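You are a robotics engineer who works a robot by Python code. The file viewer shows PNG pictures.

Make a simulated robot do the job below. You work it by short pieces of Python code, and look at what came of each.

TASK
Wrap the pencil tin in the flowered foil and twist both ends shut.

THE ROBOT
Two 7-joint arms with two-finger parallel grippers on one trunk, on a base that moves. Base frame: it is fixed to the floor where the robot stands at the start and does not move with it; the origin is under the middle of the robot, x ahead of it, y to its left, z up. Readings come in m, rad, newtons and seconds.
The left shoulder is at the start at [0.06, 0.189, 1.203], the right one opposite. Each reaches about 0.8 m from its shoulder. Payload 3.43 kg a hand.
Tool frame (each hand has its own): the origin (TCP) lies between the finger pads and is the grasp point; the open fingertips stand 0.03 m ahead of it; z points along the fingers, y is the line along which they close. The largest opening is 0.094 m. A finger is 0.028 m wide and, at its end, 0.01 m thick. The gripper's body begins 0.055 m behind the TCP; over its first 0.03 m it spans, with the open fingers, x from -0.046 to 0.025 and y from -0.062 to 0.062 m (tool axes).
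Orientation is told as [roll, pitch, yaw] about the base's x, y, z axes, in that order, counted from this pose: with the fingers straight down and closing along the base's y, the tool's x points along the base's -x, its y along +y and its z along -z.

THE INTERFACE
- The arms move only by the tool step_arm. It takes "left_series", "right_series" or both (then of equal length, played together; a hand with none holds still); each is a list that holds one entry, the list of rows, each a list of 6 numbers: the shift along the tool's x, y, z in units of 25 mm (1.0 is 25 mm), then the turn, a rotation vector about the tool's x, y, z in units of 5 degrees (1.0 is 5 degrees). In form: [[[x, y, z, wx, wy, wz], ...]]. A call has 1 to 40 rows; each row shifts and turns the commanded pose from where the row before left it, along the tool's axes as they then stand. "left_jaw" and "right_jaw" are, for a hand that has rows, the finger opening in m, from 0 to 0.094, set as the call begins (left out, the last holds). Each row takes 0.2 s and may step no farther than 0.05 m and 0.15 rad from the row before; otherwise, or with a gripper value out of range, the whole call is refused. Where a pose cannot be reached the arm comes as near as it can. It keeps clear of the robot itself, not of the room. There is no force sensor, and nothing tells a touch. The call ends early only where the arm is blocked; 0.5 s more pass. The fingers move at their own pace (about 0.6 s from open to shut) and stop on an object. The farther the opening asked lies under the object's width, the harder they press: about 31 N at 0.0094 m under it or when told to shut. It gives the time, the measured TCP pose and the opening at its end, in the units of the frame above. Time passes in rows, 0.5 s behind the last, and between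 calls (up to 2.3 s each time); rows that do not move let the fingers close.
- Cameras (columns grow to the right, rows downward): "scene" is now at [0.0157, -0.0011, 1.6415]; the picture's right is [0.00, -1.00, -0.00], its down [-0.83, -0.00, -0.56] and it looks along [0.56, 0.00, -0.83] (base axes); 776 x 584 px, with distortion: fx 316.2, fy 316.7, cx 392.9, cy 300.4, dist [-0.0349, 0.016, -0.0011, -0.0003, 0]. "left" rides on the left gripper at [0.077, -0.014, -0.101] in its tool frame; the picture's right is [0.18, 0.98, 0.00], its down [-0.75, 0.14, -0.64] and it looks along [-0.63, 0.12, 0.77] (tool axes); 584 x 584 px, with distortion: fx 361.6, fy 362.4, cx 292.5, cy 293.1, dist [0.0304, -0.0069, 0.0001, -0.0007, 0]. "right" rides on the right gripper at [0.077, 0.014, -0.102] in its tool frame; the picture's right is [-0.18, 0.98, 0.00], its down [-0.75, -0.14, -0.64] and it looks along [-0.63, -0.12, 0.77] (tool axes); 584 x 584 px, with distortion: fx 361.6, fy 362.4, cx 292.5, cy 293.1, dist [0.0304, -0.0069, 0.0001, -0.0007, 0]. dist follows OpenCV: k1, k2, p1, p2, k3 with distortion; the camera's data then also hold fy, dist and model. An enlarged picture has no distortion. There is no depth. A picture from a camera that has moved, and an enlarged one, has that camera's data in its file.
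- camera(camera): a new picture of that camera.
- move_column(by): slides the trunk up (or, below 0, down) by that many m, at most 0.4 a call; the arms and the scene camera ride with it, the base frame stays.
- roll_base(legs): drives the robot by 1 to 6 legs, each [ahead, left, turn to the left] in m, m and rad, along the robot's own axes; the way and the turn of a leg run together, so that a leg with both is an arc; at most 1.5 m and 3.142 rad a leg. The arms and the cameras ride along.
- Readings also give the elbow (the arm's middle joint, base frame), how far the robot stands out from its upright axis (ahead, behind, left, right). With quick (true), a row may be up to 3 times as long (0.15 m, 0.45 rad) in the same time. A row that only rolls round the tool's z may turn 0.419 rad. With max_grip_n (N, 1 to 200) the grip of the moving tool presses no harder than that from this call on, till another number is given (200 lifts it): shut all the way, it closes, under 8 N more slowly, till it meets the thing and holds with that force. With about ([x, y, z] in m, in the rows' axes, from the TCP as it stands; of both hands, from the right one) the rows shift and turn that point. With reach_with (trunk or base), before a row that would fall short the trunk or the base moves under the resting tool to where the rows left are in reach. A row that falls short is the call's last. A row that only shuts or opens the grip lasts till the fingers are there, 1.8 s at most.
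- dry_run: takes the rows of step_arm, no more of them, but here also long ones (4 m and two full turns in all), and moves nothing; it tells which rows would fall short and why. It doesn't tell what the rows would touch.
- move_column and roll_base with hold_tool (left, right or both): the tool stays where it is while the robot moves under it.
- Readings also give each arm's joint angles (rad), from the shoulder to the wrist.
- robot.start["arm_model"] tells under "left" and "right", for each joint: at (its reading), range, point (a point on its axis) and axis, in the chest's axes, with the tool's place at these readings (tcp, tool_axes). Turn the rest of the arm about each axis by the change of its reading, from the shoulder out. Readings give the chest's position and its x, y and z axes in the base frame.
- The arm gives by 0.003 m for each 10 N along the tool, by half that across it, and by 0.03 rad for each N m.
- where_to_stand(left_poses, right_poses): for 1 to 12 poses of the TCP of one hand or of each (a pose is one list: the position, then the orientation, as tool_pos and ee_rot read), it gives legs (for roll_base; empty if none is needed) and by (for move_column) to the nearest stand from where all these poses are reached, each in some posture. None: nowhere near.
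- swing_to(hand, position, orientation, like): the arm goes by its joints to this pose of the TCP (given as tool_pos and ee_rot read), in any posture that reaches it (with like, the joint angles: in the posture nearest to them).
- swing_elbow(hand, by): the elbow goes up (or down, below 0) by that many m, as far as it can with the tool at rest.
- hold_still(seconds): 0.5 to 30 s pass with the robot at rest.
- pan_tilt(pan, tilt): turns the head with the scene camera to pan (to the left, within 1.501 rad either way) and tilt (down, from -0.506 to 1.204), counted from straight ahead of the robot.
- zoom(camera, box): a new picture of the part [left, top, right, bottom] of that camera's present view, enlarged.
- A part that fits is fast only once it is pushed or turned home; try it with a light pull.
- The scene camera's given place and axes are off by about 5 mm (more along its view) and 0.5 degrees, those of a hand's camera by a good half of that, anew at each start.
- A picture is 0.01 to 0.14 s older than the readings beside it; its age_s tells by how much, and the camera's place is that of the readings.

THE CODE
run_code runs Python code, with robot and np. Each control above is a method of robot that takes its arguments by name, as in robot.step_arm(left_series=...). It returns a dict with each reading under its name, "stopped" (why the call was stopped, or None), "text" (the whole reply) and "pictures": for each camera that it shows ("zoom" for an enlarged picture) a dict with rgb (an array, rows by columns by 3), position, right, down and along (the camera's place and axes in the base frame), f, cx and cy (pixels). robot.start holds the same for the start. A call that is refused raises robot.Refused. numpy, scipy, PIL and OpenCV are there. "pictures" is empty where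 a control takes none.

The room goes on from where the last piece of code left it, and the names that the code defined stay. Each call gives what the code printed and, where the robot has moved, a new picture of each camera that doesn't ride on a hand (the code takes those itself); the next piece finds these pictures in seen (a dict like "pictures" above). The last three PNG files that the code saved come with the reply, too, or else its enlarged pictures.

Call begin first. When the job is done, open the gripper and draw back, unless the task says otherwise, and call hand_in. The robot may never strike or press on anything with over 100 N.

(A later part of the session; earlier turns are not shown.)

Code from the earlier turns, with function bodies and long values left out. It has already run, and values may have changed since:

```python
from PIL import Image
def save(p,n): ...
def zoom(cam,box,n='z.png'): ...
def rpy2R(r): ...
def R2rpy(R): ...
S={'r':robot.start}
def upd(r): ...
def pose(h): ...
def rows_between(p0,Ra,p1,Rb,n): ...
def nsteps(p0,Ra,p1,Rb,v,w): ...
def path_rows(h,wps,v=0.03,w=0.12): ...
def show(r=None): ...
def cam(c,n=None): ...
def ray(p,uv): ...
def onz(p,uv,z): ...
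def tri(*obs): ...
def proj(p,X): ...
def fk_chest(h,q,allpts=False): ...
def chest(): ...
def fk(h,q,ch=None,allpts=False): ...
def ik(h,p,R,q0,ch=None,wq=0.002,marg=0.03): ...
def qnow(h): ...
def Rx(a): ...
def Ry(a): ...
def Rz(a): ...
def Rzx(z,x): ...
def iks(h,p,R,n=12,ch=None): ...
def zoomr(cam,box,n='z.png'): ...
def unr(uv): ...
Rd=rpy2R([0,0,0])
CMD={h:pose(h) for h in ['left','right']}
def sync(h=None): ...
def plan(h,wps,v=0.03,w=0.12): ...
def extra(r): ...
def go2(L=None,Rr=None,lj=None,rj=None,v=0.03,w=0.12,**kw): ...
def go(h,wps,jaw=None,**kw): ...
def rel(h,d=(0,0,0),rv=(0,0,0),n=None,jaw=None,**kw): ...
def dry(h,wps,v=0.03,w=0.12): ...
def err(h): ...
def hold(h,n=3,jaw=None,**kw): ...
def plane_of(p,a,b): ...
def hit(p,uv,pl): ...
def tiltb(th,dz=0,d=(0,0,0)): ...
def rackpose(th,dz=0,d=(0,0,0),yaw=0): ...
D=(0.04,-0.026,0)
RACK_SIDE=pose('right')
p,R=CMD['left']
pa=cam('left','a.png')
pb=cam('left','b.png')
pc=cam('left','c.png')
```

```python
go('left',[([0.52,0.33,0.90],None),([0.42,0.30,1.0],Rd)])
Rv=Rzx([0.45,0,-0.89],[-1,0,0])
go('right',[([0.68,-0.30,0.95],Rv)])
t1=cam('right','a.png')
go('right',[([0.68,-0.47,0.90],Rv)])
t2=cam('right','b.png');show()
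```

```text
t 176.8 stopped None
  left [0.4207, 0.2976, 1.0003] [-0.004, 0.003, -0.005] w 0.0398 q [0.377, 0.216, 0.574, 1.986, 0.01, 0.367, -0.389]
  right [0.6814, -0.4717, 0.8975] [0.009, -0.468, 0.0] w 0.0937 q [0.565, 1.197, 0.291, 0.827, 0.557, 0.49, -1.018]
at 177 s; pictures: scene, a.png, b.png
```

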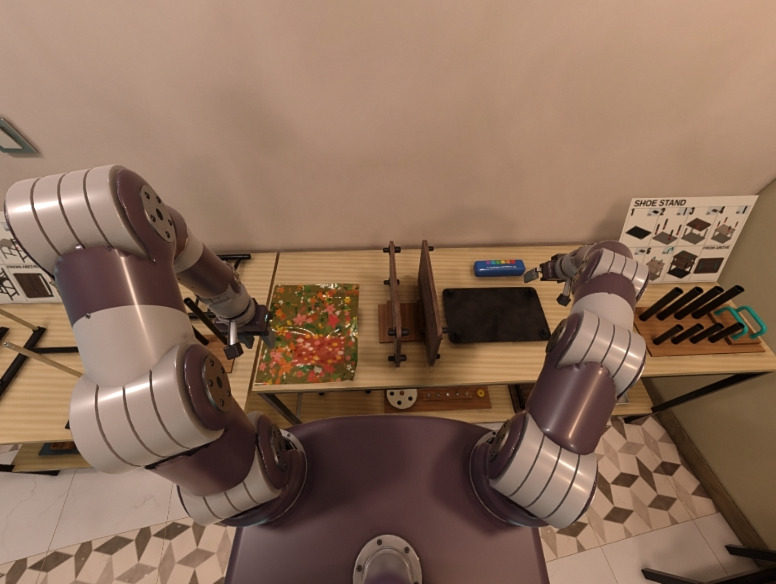

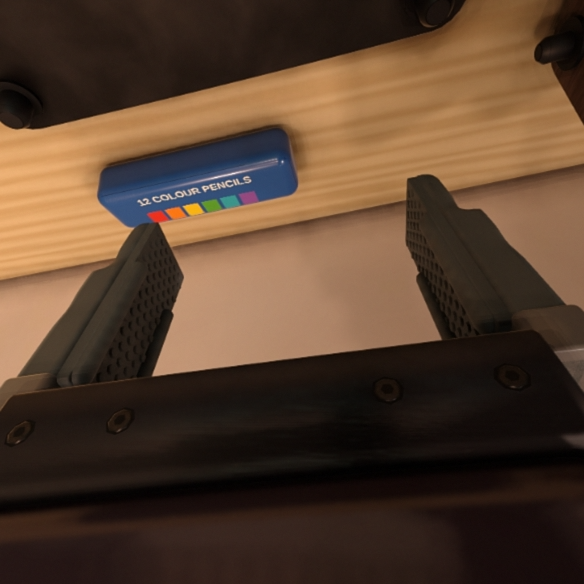

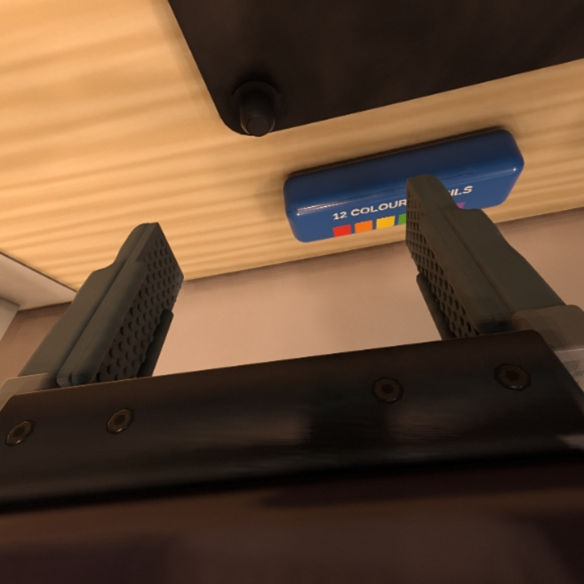

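```python
print('red',tri((t1,(157,216)),(t2,(342,231))))
print('orange',tri((t1,(176,213)),(t2,(364,227))))
print('yellow',tri((t1,(194,209)),(t2,(386,223))))
print('1 of 12',tri((t1,(139,203)),(t2,(334,216))))
print('S',tri((t1,(248,180)),(t2,(467,190))))
for p,uvs in [(t1,[(110,165),(276,125)]),(t2,[(292,172),(498,127)])]:
    print([onz(p,uv,0.743) for uv in uvs])
for p,uvs in [(t1,[(97,195),(297,183),(130,226),(285,196)]),(t2,[(288,215),(524,160),(305,242),(495,206)])]:
    print([onz(p,uv,0.772) for uv in uvs])
print('wall',onz(t1,(300,221),0.74),onz(t2,(300,260),0.74))
r=robot.where_to_stand(right_poses=[[0.83,-0.39,0.775,0,0,1.6],[0.83,-0.39,0.9,0,0,1.6]]);print(r['text'])
```

```text
red (array([ 0.83  , -0.4441,  0.7881]), [0.0003, 0.0003])
orange (array([ 0.8309, -0.4258,  0.7875]), [0.0006, 0.0006])
yellow (array([ 0.8301, -0.4077,  0.7875]), [0.0003, 0.0003])
1 of 12 (array([ 0.8085, -0.4496,  0.7875]), [0.0009, 0.0009])
S (array([ 0.8077, -0.3492,  0.7853]), [0.0005, 0.0005])
[array([ 0.8033, -0.4788,  0.743 ]), array([ 0.7955, -0.3188,  0.743 ])]
[array([ 0.8002, -0.4776,  0.743 ]), array([ 0.7948, -0.3191,  0.743 ])]
[array([ 0.8073, -0.4908,  0.772 ]), array([ 0.8389, -0.3097,  0.772 ]), array([ 0.8584, -0.49  ,  0.772 ]), array([ 0.8543, -0.3241,  0.772 ])]
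[array([ 0.8168, -0.4865,  0.772 ]), array([ 0.8015, -0.3075,  0.772 ]), array([ 0.8633, -0.4781,  0.772 ]), array([ 0.8565, -0.3091,  0.772 ])]
wall [ 0.9461 -0.3191  0.74  ] [ 0.9546 -0.4929  0.74  ]
legs: [[0.075, -0.45, 0.0], [0.0, 0.0, 1.571]]
by: -0.1
at 177 s; pictures: scene
```

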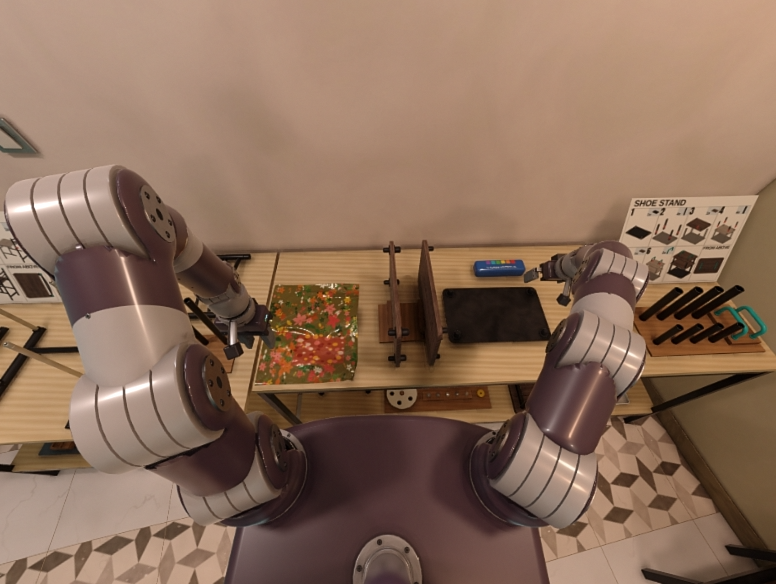

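```python
go2(L=[([0.38,0.25,1.08],Rd)],Rr=[([0.60,-0.45,1.02],Rv),([0.38,-0.36,1.08],Rd)]);show()
r=upd(robot.roll_base(legs=[[-0.03,-0.47,0.0],[0,0,1.571]]));print(r['text']);sync()
upd(robot.pan_tilt(pan=-1.3,tilt=0.9));
```

```text
t 180.7 stopped None
  left [0.3806, 0.2475, 1.0792] [-0.004, 0.003, -0.003] w 0.0398 q [0.244, -0.096, 0.471, 2.21, 0.007, 0.559, -0.253]
  right [0.3814, -0.3612, 1.079] [0.003, 0.001, 0.001] w 0.0937 q [0.621, 0.012, 0.504, 1.995, 0.002, 0.634, -0.623]
clock: 187.2
left_tool_pos: [-0.1988, -0.171, 1.0799]
left_ee_rot: [-0.005, 0.003, 1.572]
left_gripper_width: 0.0398
left_joint angles: [0.246, -0.096, 0.471, 2.21, 0.009, 0.557, -0.257]
left_elbow: [-0.1571, -0.3392, 1.4957]
right_tool_pos: [0.4121, -0.1665, 1.0787]
right_ee_rot: [0.003, 0.004, 1.575]
right_gripper_width: 0.0937
right_joint angles: [0.623, 0.014, 0.506, 1.993, 0.002, 0.632, -0.625]
right_elbow: [0.3045, -0.3211, 1.4825]
trunk travel left (down, up): [-0.776, 0.214]
robot x, y, heading: [0.0516, -0.4674, 1.578]
stands out: [0.358, 0.252, 0.297, 0.425]
chest position: [0.0495, -0.4703, 1.2038]
chest axes: [[-0.003, 1.0, -0.0007], [-1.0, -0.003, 0.0001], [0.0001, 0.0007, 1.0]]
head pan, tilt: [0.0, 0.972]
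at 189 s; pictures: scene
```

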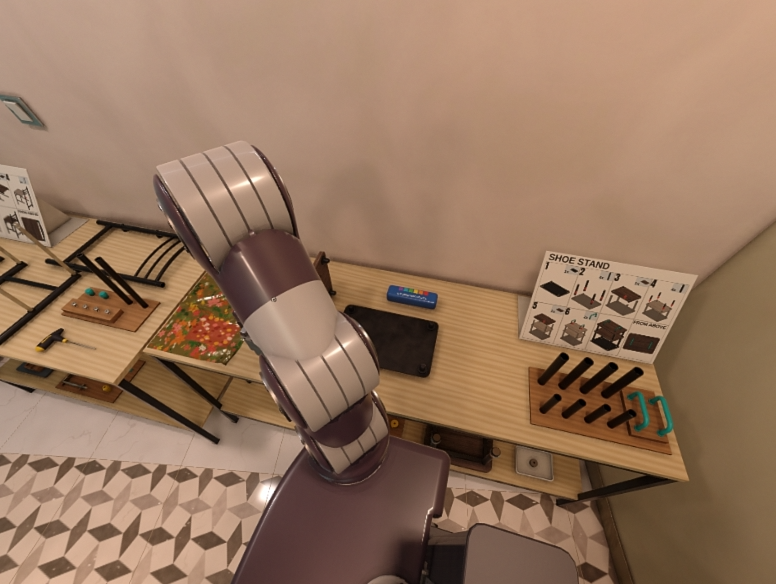

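```python
r=upd(robot.roll_base(legs=[[0,-0.07,0.0]]));print(extra(r),r['robot x, y, heading']);sync()
Rt=rpy2R([0,0,np.pi/2+0.04])
wps=[([0.62,-0.36,1.04],Rt),([0.75,-0.40,0.92],Rt),([0.817,-0.398,0.86],Rt),([0.817,-0.398,0.775],Rt)]
if dry('right',wps):
    go('right',wps[:3],jaw=0.085);show();print(err('right'))
    t3=cam('right')
```

```text
[] [0.1197, -0.4703, 1.578]
right 21 every row is in reach
t 195.4 stopped None
  left [-0.1274, -0.1711, 1.0808] [-0.003, 0.003, 1.572] w 0.0398 q [0.248, -0.094, 0.471, 2.21, 0.009, 0.557, -0.258]
  right [0.8158, -0.3984, 0.8588] [0.002, 0.003, 1.612] w 0.0847 q [1.552, 1.14, 0.333, 0.969, -0.002, 0.698, -1.587]
(array([-0.0012, -0.0004, -0.0012]), array([-0.0031,  0.0019,  0.0012]))
at 195 s; pictures: scene, right.png
```

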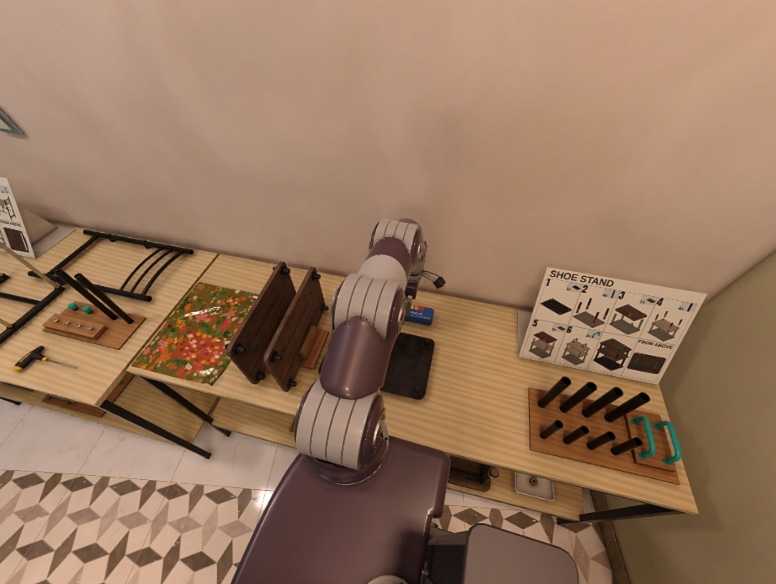

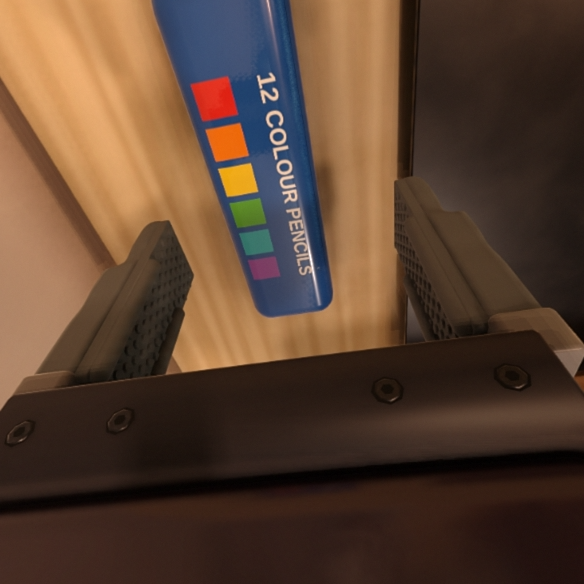

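```python
print('red',tri((t1,(157,216)),(t2,(342,231)),(t3,(213,99))))
print('yellow',tri((t1,(194,209)),(t2,(386,223)),(t3,(238,179))))
for uv in [(152,5),(252,295),(292,5),(333,290),(295,315)]: print(onz(t3,uv,0.781))
print('green',onz(t3,(249,212),0.787),'purple',onz(t3,(264,268),0.787))
```

```text
red (array([ 0.8412, -0.4454,  0.7817]), [0.0045, 0.0021, 0.0037])
yellow (array([ 0.8395, -0.4079,  0.7821]), [0.0037, 0.0022, 0.0029])
[ 0.8586 -0.4777  0.781 ]
[ 0.8522 -0.3287  0.781 ]
[ 0.8049 -0.4702  0.781 ]
[ 0.7995 -0.3252  0.781 ]
[ 0.8269 -0.3069  0.781 ]
green [ 0.8398 -0.39    0.787 ] purple [ 0.839  -0.3531  0.787 ]
at 195 s; pictures: none, as the robot has not moved
```

```python
Rt=rpy2R([0,0,np.pi/2+0.04])
go('right',[([0.828,-0.399,0.84],Rt),([0.828,-0.399,0.779],Rt)],v=0.015);print(err('right'))
pa=cam('right','a.png')
hold('right',7,0.0,max_grip_n=15);show();print(err('right'))
TINW=S['r']['right_gripper_width']
go('right',[([0.828,-0.399,0.83],Rt)],v=0.015);print(S['r']['right_gripper_width'])
pb=cam('right','b.png')
```

```text
!! stopped in row 7 (right hand): the arm was blocked; the commanded pose is now the measured one ['stopped in row 7 (right hand): the arm was blocked; the commanded pose is now the measured one']
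(array([0., 0., 0.]), array([0., 0., 0.]))
t 203.2 stopped None
  left [-0.1274, -0.1711, 1.0809] [-0.003, 0.003, 1.572] w 0.0398 q [0.248, -0.094, 0.471, 2.21, 0.009, 0.559, -0.258]
  right [0.8357, -0.3987, 0.8103] [-0.06, 0.002, 1.61] w 0.0 q [1.552, 1.33, 0.291, 0.808, -0.002, 0.651, -1.588]
(array([-0.0032, -0.0012, -0.0006]), array([-0.0026,  0.0149, -0.001 ]))
0.0
at 204 s; pictures: scene, a.png, b.png
```

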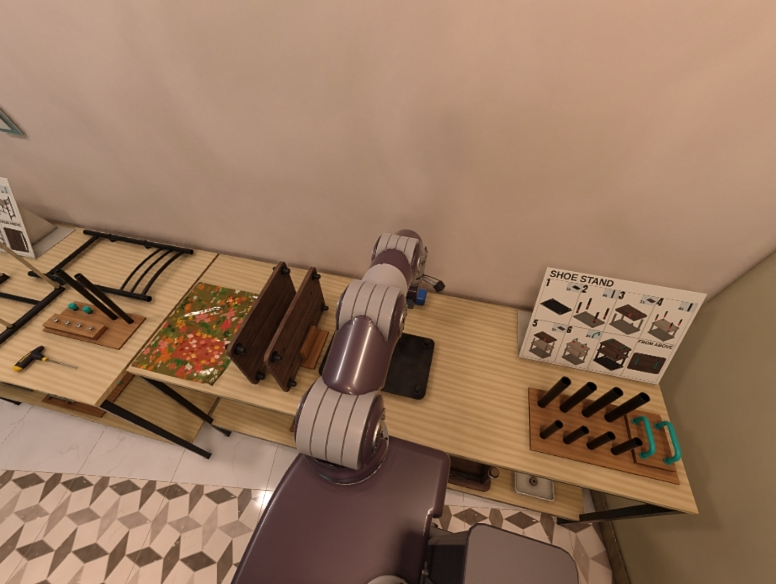

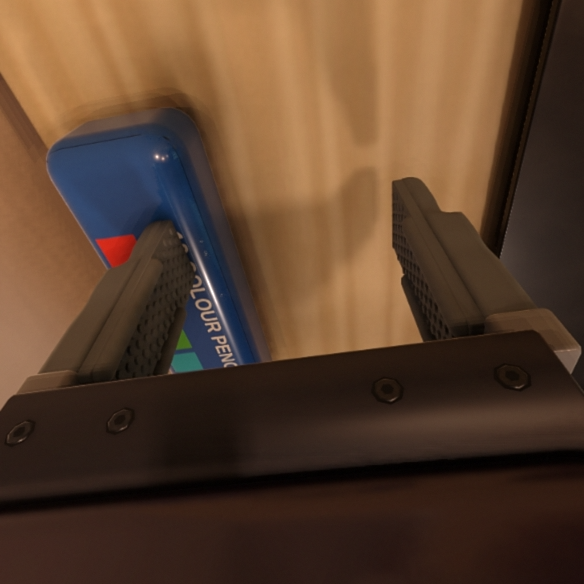

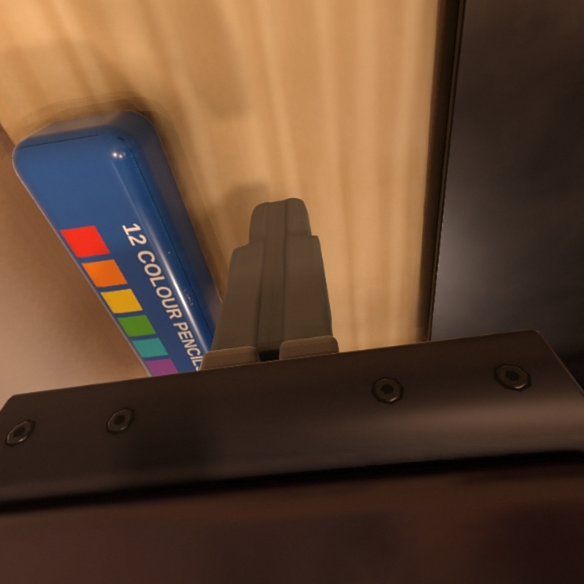

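```python
print('a: red',onz(pa,(118,252),0.782),'black edge',onz(pa,(505,200),0.765))
print('b: red',onz(pb,(86,241),0.782),'purple',onz(pb,(163,367),0.782),'black edge',onz(pb,(440,200),0.765))
print('t3: red',onz(t3,(213,99),0.782),'black edge',onz(t3,(412,100),0.765))
print({k:v for k,v in t3.items() if k!='rgb'})
go('right',[([0.82,-0.399,0.87],Rt)],jaw=0.085,v=0.015);show()
t4=cam('right','a.png')
r=upd(robot.hold_still(seconds=2))
t5=cam('right','b.png');print(r['robot x, y, heading'])
```

```text
a: red [ 0.9205 -0.3969  0.782 ] black edge [ 0.7533 -0.3952  0.765 ]
b: red [ 0.9232 -0.4002  0.782 ] purple [ 0.9221 -0.3056  0.782 ] black edge [ 0.7522 -0.3871  0.765 ]
t3: red [ 0.8444 -0.4434  0.782 ] black edge [ 0.7523 -0.4259  0.765 ]
{'position': array([ 0.8042, -0.4759,  0.9618]), 'right': array([-0.9895,  0.1442,  0.0013]), 'down': array([0.1115, 0.7594, 0.6409]), 'along': array([ 0.0915,  0.6344, -0.7676]), 'f': 361.6, 'cx': 292.5, 'cy': 293.1, 'fy': 362.4, 'dist': array([ 0.0304, -0.0069,  0.0001, -0.0007,  0.    ]), 'model': 'radial', 'age_s': 0.03}
t 205.1 stopped None
  left [-0.1275, -0.1711, 1.0808] [-0.003, 0.003, 1.572] w 0.0398 q [0.248, -0.094, 0.471, 2.21, 0.009, 0.559, -0.257]
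  right [0.8176, -0.3998, 0.8696] [0.013, 0.001, 1.609] w 0.0852 q [1.555, 1.131, 0.325, 0.96, -0.003, 0.737, -1.59]
[0.1195, -0.4703, 1.578]
at 207 s; pictures: scene, a.png, b.png
```

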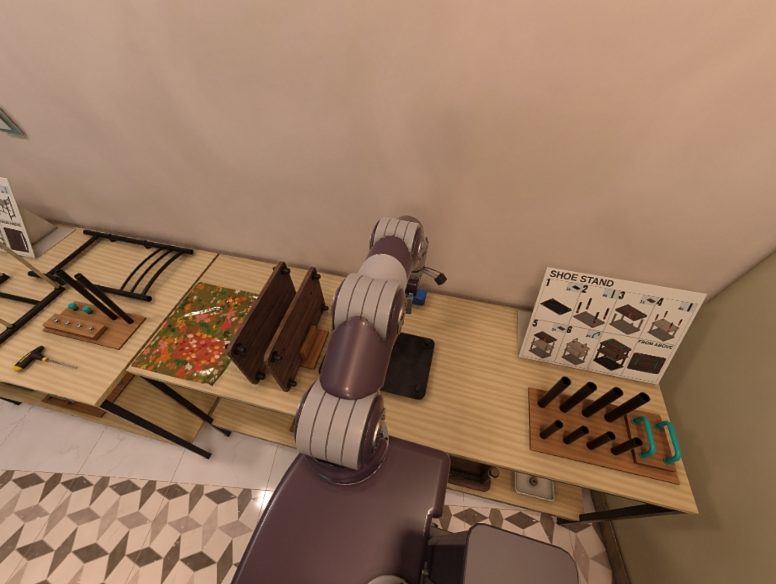

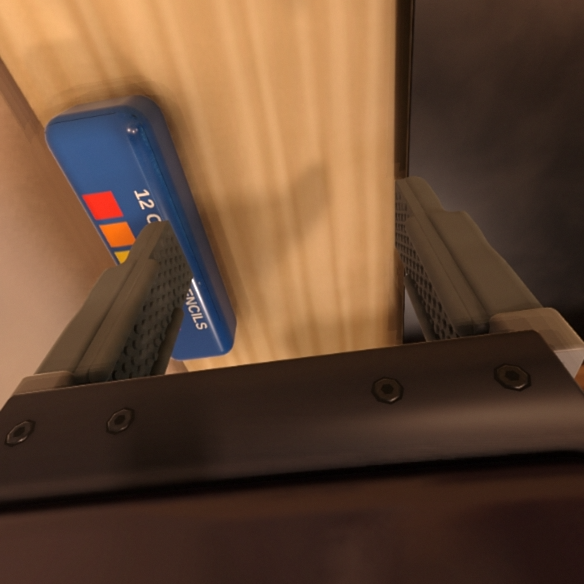

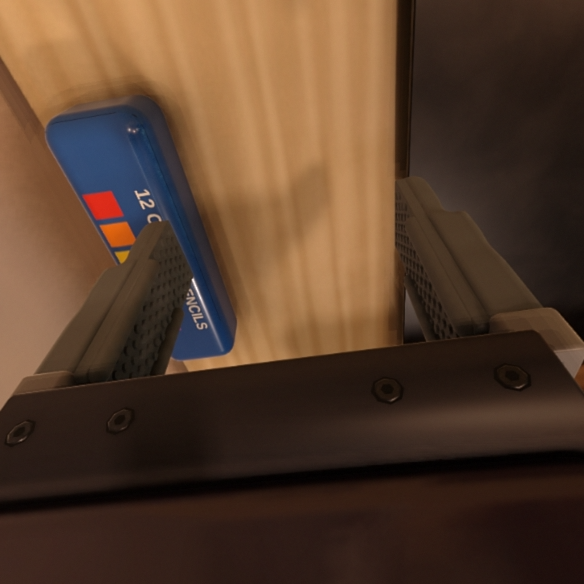

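```python
print('red',tri((t5,(102,206)),(pb,(86,241))))
print('red',onz(t5,(102,206),0.782),'S',onz(t5,(200,325),0.782),'1',onz(t5,(141,193),0.782))
for uv in [(47,135),(170,355),(135,130),(228,345),(85,120),(200,358)]: print(uv,onz(t5,uv,0.779))
print('bottom edge',onz(t5,(160,108),0.745),onz(t5,(236,325),0.745))
print('table back',onz(t5,(8,62),0.74),onz(t5,(45,120),0.74),onz(t3,(10,88),0.74),onz(t3,(110,255),0.74))
z=zoom('right',[0,30,260,290])
```

```text
red (array([ 0.9303, -0.3955,  0.7724]), [0.0003, 0.0003])
red [ 0.9246 -0.3996  0.782 ] S [ 0.8998 -0.3017  0.782 ] 1 [ 0.9004 -0.4038  0.782 ]
(47, 135) [ 0.9347 -0.4378  0.779 ]
(170, 355) [ 0.9346 -0.2706  0.779 ]
(135, 130) [ 0.8912 -0.4341  0.779 ]
(228, 345) [ 0.8866 -0.2745  0.779 ]
(85, 120) [ 0.9129 -0.4417  0.779 ]
(200, 358) [ 0.9125 -0.2632  0.779 ]
bottom edge [ 0.8872 -0.4356  0.745 ] [ 0.887  -0.2624  0.745 ]
table back [ 0.9591 -0.4664  0.74  ] [ 0.9566 -0.4376  0.74  ] [ 0.9592 -0.4554  0.74  ] [ 0.9569 -0.3476  0.74  ]
at 207 s; pictures: z.png
```

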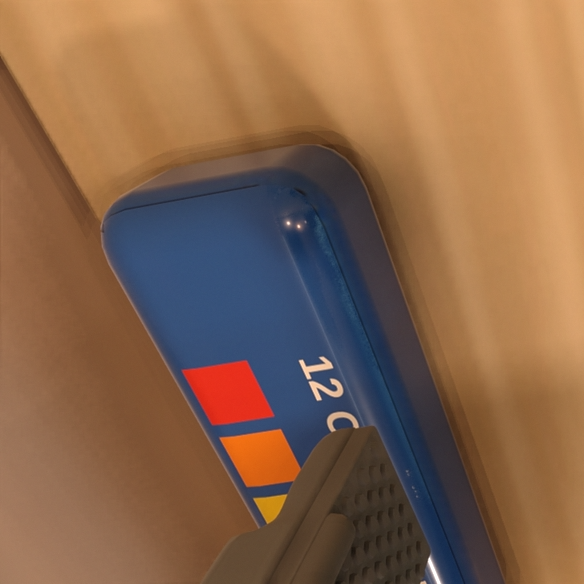

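```python
Rg=Ry(-0.45)@Rd
wps=[([0.82,-0.36,0.88],Rg),([0.908,-0.353,0.84],Rg),([0.908,-0.353,0.82],Rg)]
if dry('right',wps):
    go('right',wps,jaw=0.05,max_grip_n=200);show();print(err('right'))
    pa=cam('right','a.png')
```

```text
right 19 every row is in reach
t 211.7 stopped None
  left [-0.1277, -0.1708, 1.0804] [-0.003, 0.003, 1.574] w 0.0398 q [0.25, -0.049, 0.382, 2.258, 0.009, 0.552, -0.26]
  right [0.9047, -0.3532, 0.8192] [-0.003, -0.434, -0.001] w 0.0499 q [1.464, 1.299, 0.442, 0.653, -0.155, 0.319, 0.248]
(array([-0.0033, -0.0002, -0.0008]), array([-0.0027,  0.016 , -0.0023]))
at 212 s; pictures: scene, a.png
```

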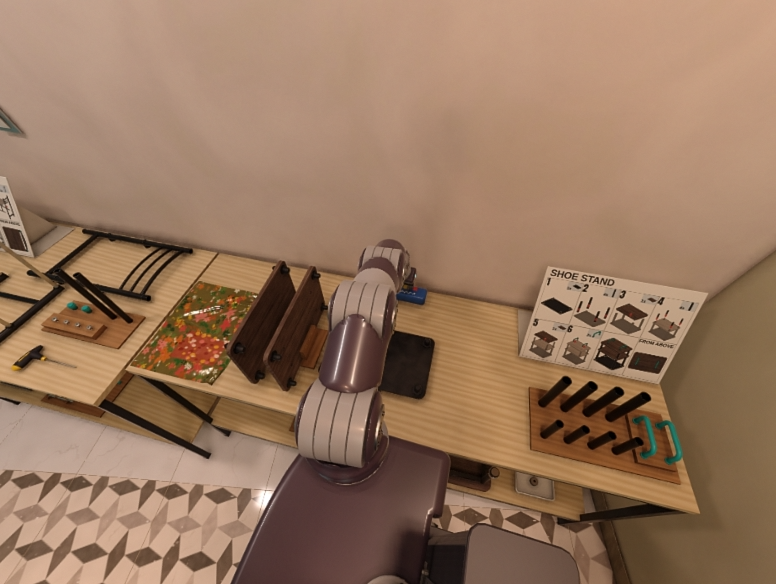

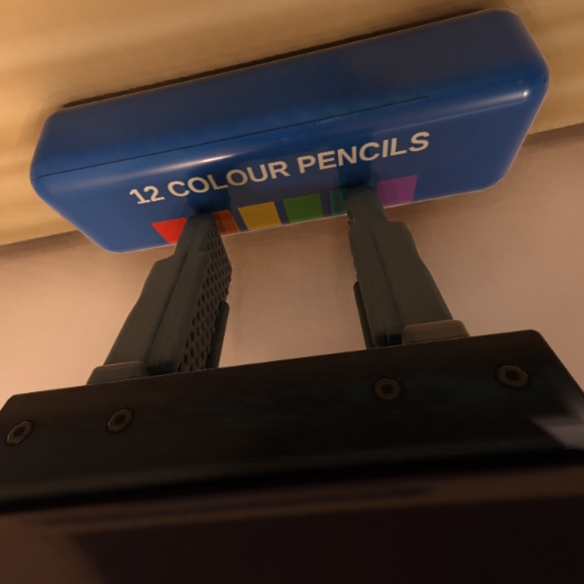

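```python
sync('right')
p0=CMD['right'][0].copy()
for i in range(1,10):
    go('right',[(p0+[0,0,-0.0015*i],Rg,1)]);e=err('right');print(CMD['right'][0][2],e)
    if e[0][2]>0.0018: break
r=rel('right',(-0.02,0,0),n=5);print(err('right'))
pa=cam('right','a.png')
```

```text
0.8177000000000001 (array([ 0.0006, -0.0005, -0.0008]), array([ 0.0018, -0.    , -0.0001]))
0.8162 (array([ 0.0004, -0.0005,  0.0006]), array([ 0.0009, -0.001 , -0.0026]))
0.8147000000000001 (array([ 0.0004, -0.0005,  0.002 ]), array([ 0.0009, -0.001 , -0.0026]))
(array([ 0.0034, -0.0001,  0.0019]), array([ 0.0018, -0.012 , -0.0001]))
at 214 s; pictures: scene, a.png
```

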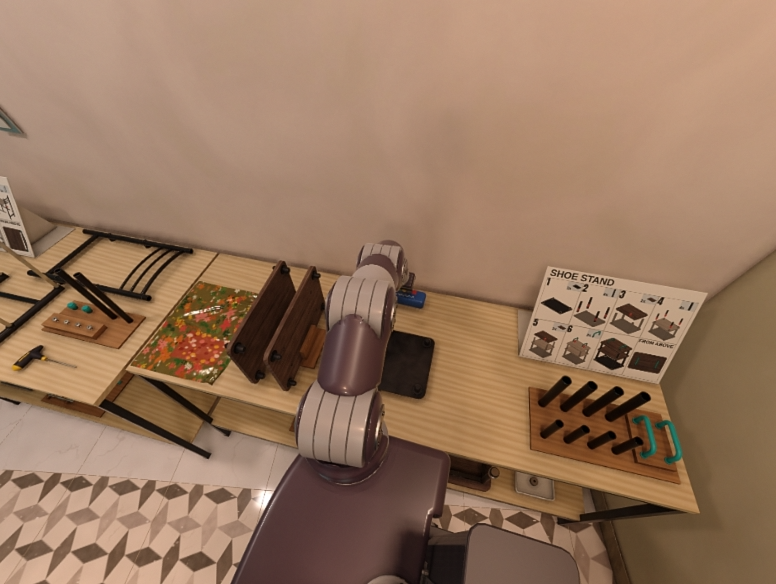

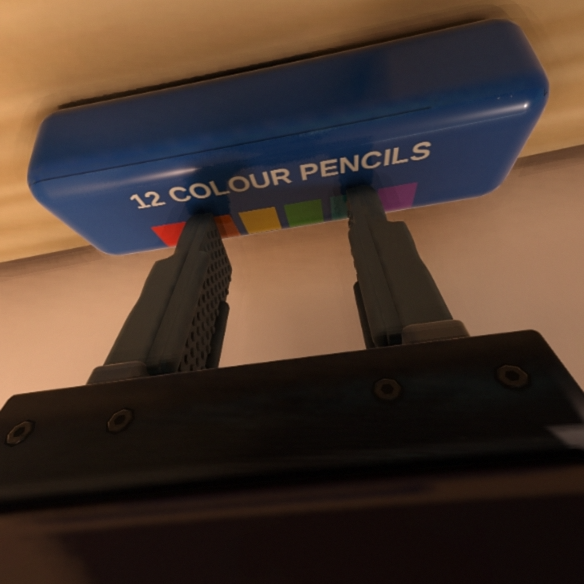

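```python
r=rel('right',(-0.06,0,0),n=12);print(err('right'))
rel('right',(0,0,0.03),n=3)
go('right',[([0.83,-0.353,0.86],Rt)],jaw=0.088);print(err('right'))
t6=cam('right','a.png')
```

```text
(array([ 0.0024, -0.001 ,  0.0021]), array([ 0.0018, -0.01  , -0.0001]))
(array([ 0.0005,  0.0001, -0.0019]), array([-0.0001,  0.002 ,  0.0052]))
at 222 s; pictures: scene, a.png
```

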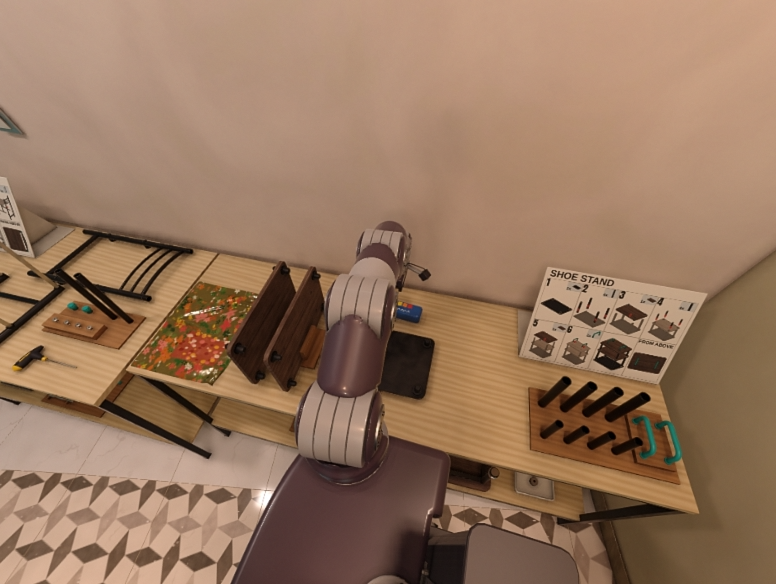

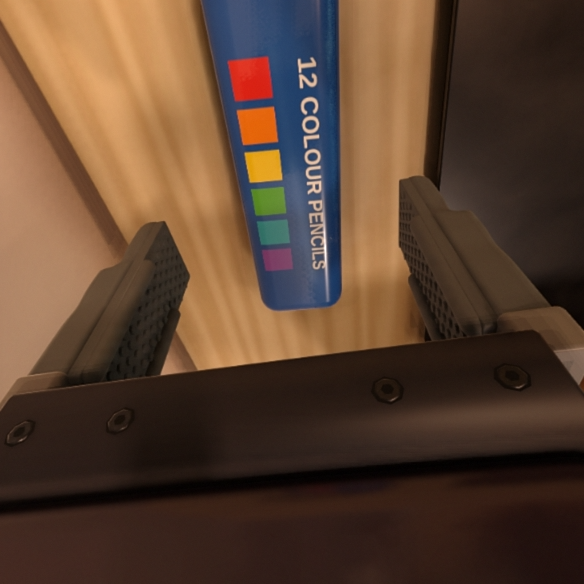

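```python
E=[onz(t6,uv,0.779) for uv in [(201,5),(260,285),(339,5),(342,285)]];print(E)
red=onz(t6,(250,78),0.785);pur=onz(t6,(277,259),0.785);print(red,pur)
ax=(E[1]-E[0]+E[3]-E[2]);ax/=np.linalg.norm(ax);yaw=np.arctan2(ax[1],ax[0])
mid=np.mean(E,0);cen=mid+ax*(((red+pur)/2-mid)@ax);print(cen,yaw)
Rt=rpy2R([0,0,yaw])
def bluec(p):
    im=p['rgb'].astype(int);m=(im[...,2]>im[...,0]+25)&(im[...,2]>50);m[340:]=False
    v,u=np.nonzero(m[100:200]);return onz(p,(u.mean(),v.mean()+100),0.775),m.sum()
print(bluec(t6))
ok=True
for z in [0.84,0.822]:
    go('right',[([cen[0],cen[1],z],Rt)],v=0.015);p=cam('right','a.png');b=bluec(p);print(z,b)
    if abs(b[0][0]-cen[0])>0.012: ok=False;break
if ok:
    r=go('right',[([cen[0],cen[1],0.80],Rt)],v=0.011);p=cam('right','a.png');b=bluec(p);print(b)
    if not r['bad'] and abs(b[0][0]-cen[0])<0.014:
        r=go('right',[([cen[0],cen[1],0.781],Rt)],v=0.01)
        if not r['bad']:
            hold('right',7,0.0,max_grip_n=15);show()
            go('right',[([cen[0],cen[1],0.83],Rt)],v=0.015);print(S['r']['right_gripper_width'])
pb=cam('right','b.png')
```

```text
[array([ 0.8559, -0.4287,  0.779 ]), array([ 0.8607, -0.289 ,  0.779 ]), array([ 0.8027, -0.4214,  0.779 ]), array([ 0.8085, -0.2817,  0.779 ])]
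[ 0.8416 -0.4032  0.785 ] [ 0.8456 -0.3114  0.785 ]
[ 0.8319 -0.3569  0.779 ] 1.5331376884492598
(array([ 0.8276, -0.3699,  0.775 ]), np.int64(22374))
0.84 (array([ 0.8243, -0.3814,  0.775 ]), np.int64(27141))
0.822 (array([ 0.8251, -0.3867,  0.775 ]), np.int64(30282))
(array([ 0.8212, -0.3921,  0.775 ]), np.int64(34661))
t 228.1 stopped None
  left [-0.1276, -0.1709, 1.0804] [-0.003, 0.003, 1.572] w 0.0398 q [0.246, -0.065, 0.417, 2.241, 0.007, 0.552, -0.255]
  right [0.8321, -0.3561, 0.7821] [-0.001, 0.0, 1.534] w 0.0545 q [1.475, 1.468, 0.325, 0.538, 0.002, 0.81, -1.436]
0.0545
at 229 s; pictures: scene, a.png, b.png
```

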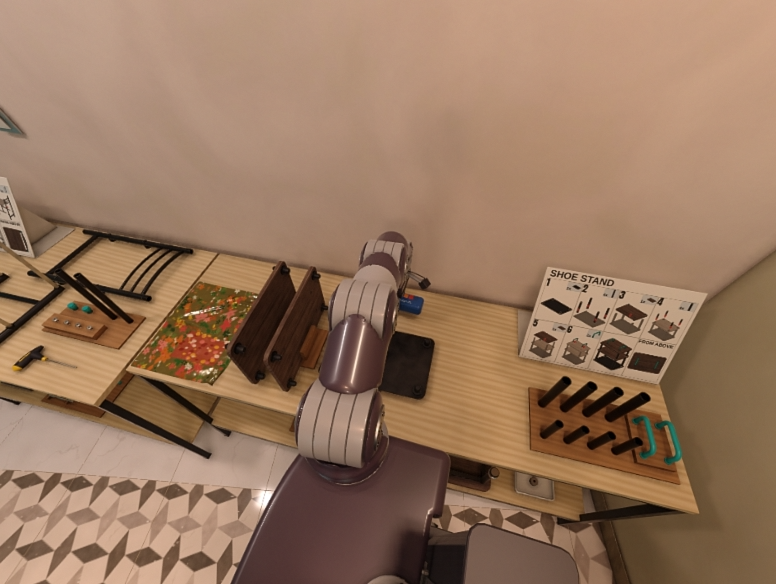

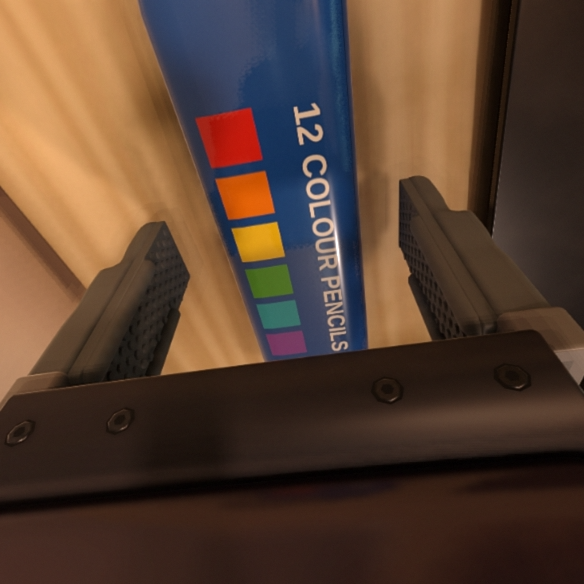

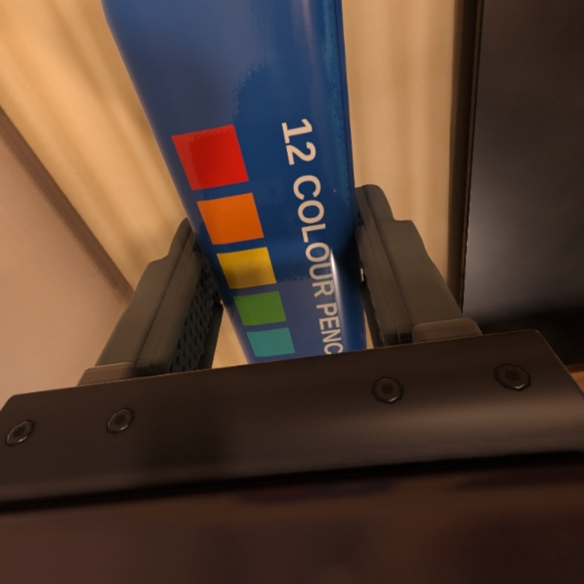

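```python
go('right',[([0.78,-0.36,0.92],Rt),([0.62,-0.33,1.06],Rt),([0.44,-0.17,1.10],rpy2R([0,0,np.pi/2]))]);show()
upd(robot.pan_tilt(pan=0,tilt=1.05))
r=upd(robot.roll_base(legs=[[0,0.11,0.0],[0,0,-1.578]]));print(extra(r),r['robot x, y, heading']);sync()
def drive_to(x,y,hd=0.0,**kw):
    bx,by,bh=S['r']['robot x, y, heading'];d=Rz(-bh)@np.array([x-bx,y-by,0])
    r=upd(robot.roll_base(legs=[[float(d[0]),float(d[1]),float(hd-bh)]],**kw));print(extra(r),r['robot x, y, heading']);sync();return r
drive_to(0.0,0.0);show()
```

```text
t 234.1 stopped None
  left [-0.1285, -0.1702, 1.0787] [-0.003, 0.003, 1.572] w 0.0398 q [0.246, -0.108, 0.522, 2.185, 0.007, 0.543, -0.255]
  right [0.4399, -0.1706, 1.0981] [0.001, -0.003, 1.57] w 0.0545 q [0.51, -0.159, 0.611, 2.018, 0.005, 0.668, -0.508]
[] [0.011, -0.473, 0.001]
[] [-0.0027, -0.0012, -0.01]
t 244.1 stopped None
  left [0.3033, 0.2488, 1.0792] [-0.004, 0.001, -0.011] w 0.0398 q [0.246, -0.105, 0.524, 2.185, 0.007, 0.539, -0.255]
  right [0.2967, -0.32, 1.0991] [-0.002, -0.002, -0.005] w 0.0545 q [0.506, -0.159, 0.611, 2.021, 0.0, 0.667, -0.51]
at 244 s; pictures: scene
```

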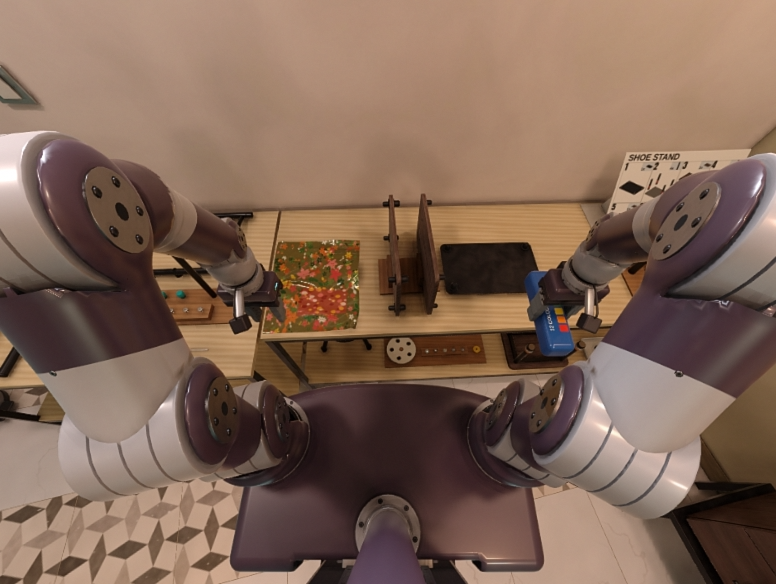

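```python
sc=seen['scene'];print('left table corner',onz(sc,(253,376),0.74),onz(sc,(195,379),0.74),'bench corner',onz(sc,(261,340),0.74))
drive_to(0.0,0.24,0.0)
go2(L=[([0.34,0.58,1.05],Rd)],Rr=[([0.36,-0.08,1.08],Rd)]);show()
sf=zoom('scene',[310,215,470,345],'z.png')
```

```text
left table corner [0.2755 0.408  0.74  ] [0.2666 0.5767 0.74  ] bench corner [0.3883 0.4065 0.74  ]
[] [0.0029, 0.2412, 0.004]
t 248.2 stopped None
  left [0.3397, 0.5819, 1.0503] [-0.005, 0.003, -0.002] w 0.0398 q [0.494, 0.131, 0.529, 1.937, 0.007, 0.55, -0.503]
  right [0.3588, -0.0809, 1.0797] [-0.001, -0.001, 0.004] w 0.0545 q [0.433, 0.038, 0.588, 1.836, 0.002, 0.677, -0.436]
at 248 s; pictures: scene, z.png
```

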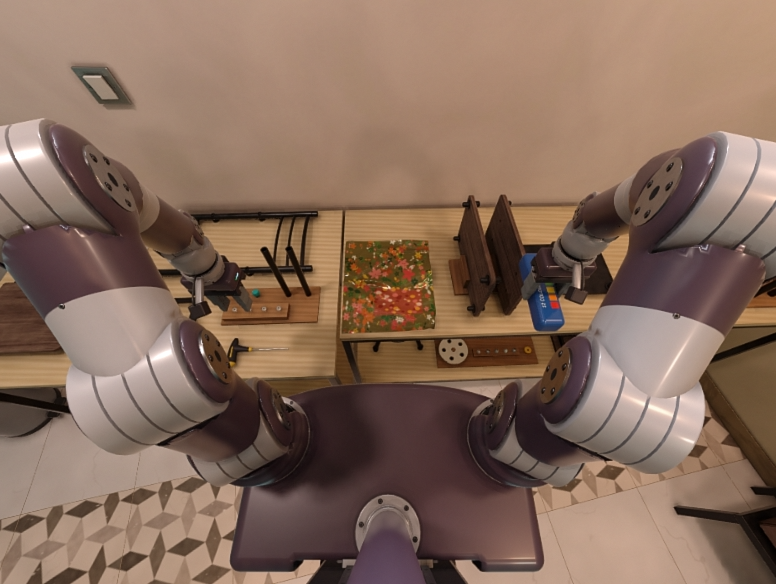

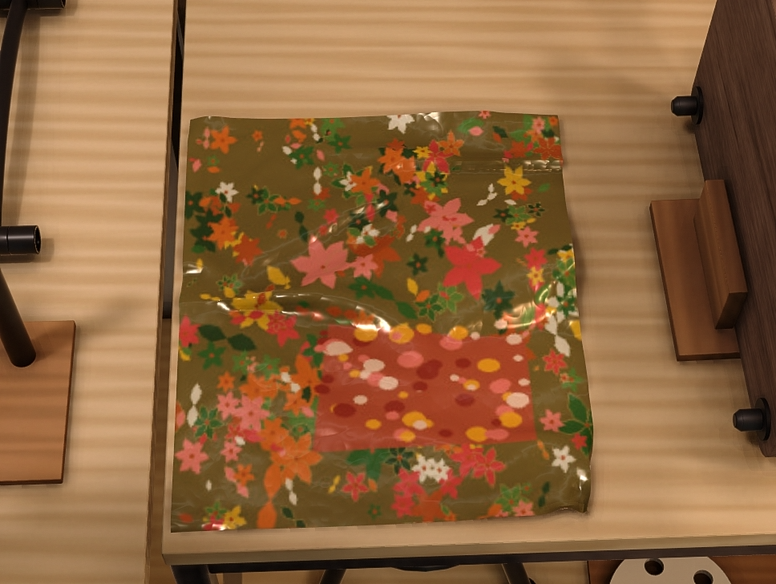

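```python
for n,uv in dict(fl=(191,119),fr=(559,115),nl=(171,530),nr=(588,514),post=(20,362),wood=(75,322)).items(): print(n,onz(sf,uv,0.742))
Rf=rpy2R([0,0,0.03])
wps=[([0.46,0.30,0.90],Rf),([0.51,0.255,0.80],Rf)]
if dry('left',wps):
    go('left',wps,jaw=0.09);show();print(err('left'))
    pa=cam('left','a.png')
```

```text
fl [0.7724 0.4158 0.742 ]
fr [0.7772 0.115  0.742 ]
nl [0.4076 0.4021 0.742 ]
nr [0.4201 0.114  0.742 ]
post [0.5418 0.5243 0.742 ]
wood [0.5766 0.4879 0.742 ]
left 17 every row is in reach
t 252.7 stopped None
  left [0.5097, 0.2554, 0.8003] [0.004, 0.001, 0.029] w 0.0898 q [-0.377, 1.236, 0.382, 0.965, -0.005, 0.559, 0.408]
  right [0.3593, -0.0825, 1.0803] [-0.001, -0.001, 0.004] w 0.0545 q [0.433, 0.037, 0.588, 1.84, 0.002, 0.675, -0.436]
(array([-0.0003,  0.0004,  0.0003]), array([ 0.004 ,  0.0011, -0.001 ]))
at 253 s; pictures: scene, a.png
```

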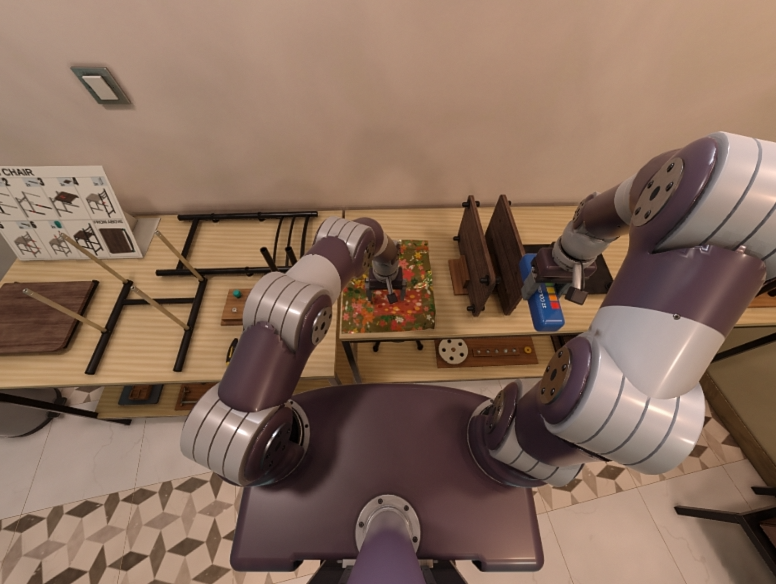

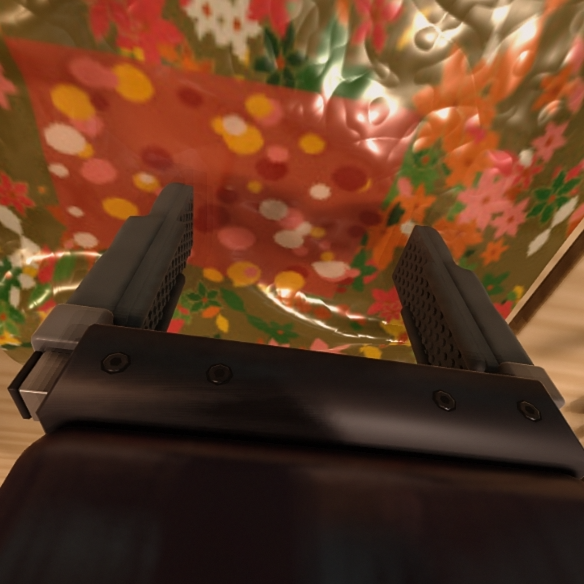

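```python
go('left',[([0.51,0.255,0.776],Rf,3),([0.51,0.255,0.7705],Rf,2)]);print(err('left'))
go('left',[([0.455,0.25,0.7705],Rf,12)]);print(err('left'))
go('left',[([0.455,0.25,0.82],Rf)])
go('left',[([0.36,0.45,0.98],Rd)])
sf=zoom('scene',[310,225,470,365],'z.png')
```

```text
(array([0.0009, 0.0019, 0.0015]), array([ 0.002 ,  0.0011, -0.001 ]))
(array([ 0.0007,  0.0018, -0.0003]), array([-0.   ,  0.001,  0.001]))
at 261 s; pictures: scene, z.png
```

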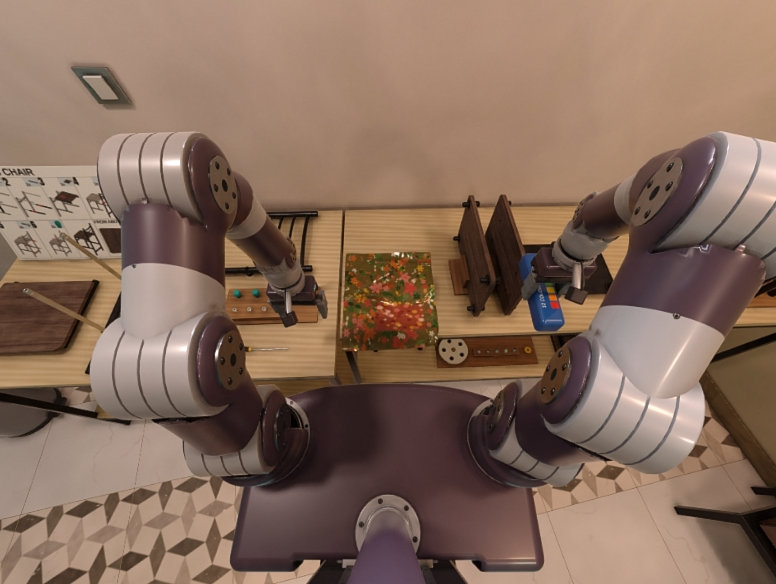

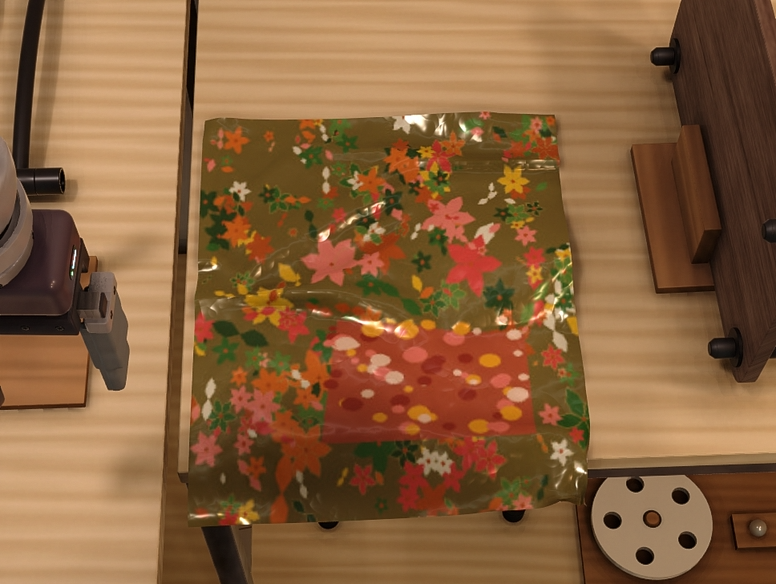

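```python
Cn={n:onz(sf,uv,0.742) for n,uv in dict(fl=(205,120),fr=(555,115),nl=(189,526),nr=(584,505)).items()};print(Cn)
ax=(Cn['fl']-Cn['nl']+Cn['fr']-Cn['nr']);fy=np.arctan2(ax[1],ax[0]);fc=np.mean(list(Cn.values()),0);print(fc,fy)
Rf=rpy2R([0,0,fy])
tp=fc+np.array([-0.007,-0.005-0.018,0])
wps=[([0.42,0.20,1.06],Rf),([tp[0],tp[1],0.86],Rf)]
if dry('right',wps):
    go('right',wps);show();print(err('right'))
    pa=cam('right','a.png')
```

```text
{'fl': array([0.7158, 0.4113, 0.742 ]), 'fr': array([0.7217, 0.1106, 0.742 ]), 'nl': array([0.3485, 0.3951, 0.742 ]), 'nr': array([0.365 , 0.1097, 0.742 ])}
[0.5377 0.2567 0.742 ] 0.02348285805613957
right 18 every row is in reach
t 265.3 stopped None
  left [0.3599, 0.4524, 0.9791] [-0.001, 0.002, 0.0] w 0.0898 q [0.065, 0.229, 0.672, 1.937, 0.0, 0.3, -0.065]
  right [0.5296, 0.2335, 0.859] [0.003, 0.003, 0.021] w 0.0545 q [-0.365, 1.096, 0.419, 0.949, 0.003, 0.679, 0.342]
(array([-0.0011, -0.0002, -0.001 ]), array([ 0.0029,  0.0031, -0.0025]))
at 265 s; pictures: scene, a.png
```

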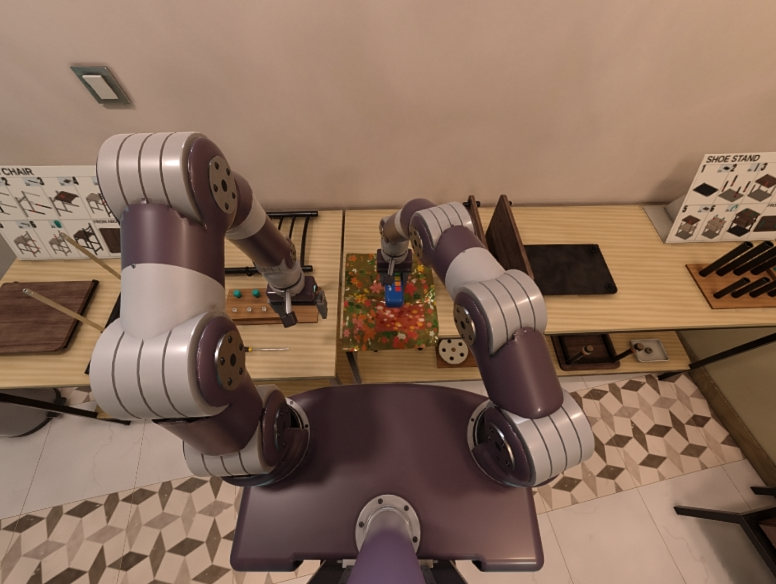

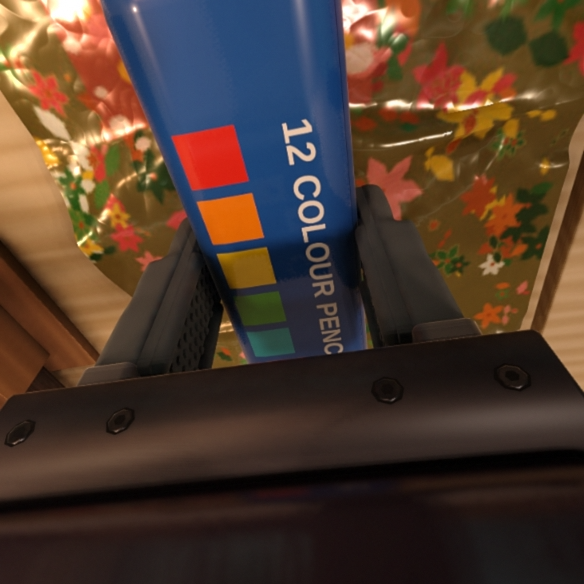

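```python
print('bias',onz(pa,(392,185),0.743),onz(sf,(331,259),0.743),onz(pa,(490,265),0.743),onz(sf,(239,189),0.743))
go('right',[([tp[0],tp[1],0.80],Rf),([tp[0],tp[1],0.7835],Rf,4)],v=0.015);print(err('right'))
hold('right',4,0.08,max_grip_n=200)
go('right',[([tp[0],tp[1],0.86],Rf)],v=0.02)
t7=cam('right','a.png')
go('right',[([0.40,0.02,1.05],Rd)])
sf=zoom('scene',[310,225,470,365],'z.png')
```

```text
bias [0.555  0.2929 0.743 ] [0.5747 0.2991 0.743 ] [0.6291 0.364  0.743 ] [0.6431 0.3774 0.743 ]
(array([-0.0022, -0.0001,  0.    ]), array([ 0.0029,  0.0031, -0.0045]))
at 273 s; pictures: scene, a.png, z.png
```

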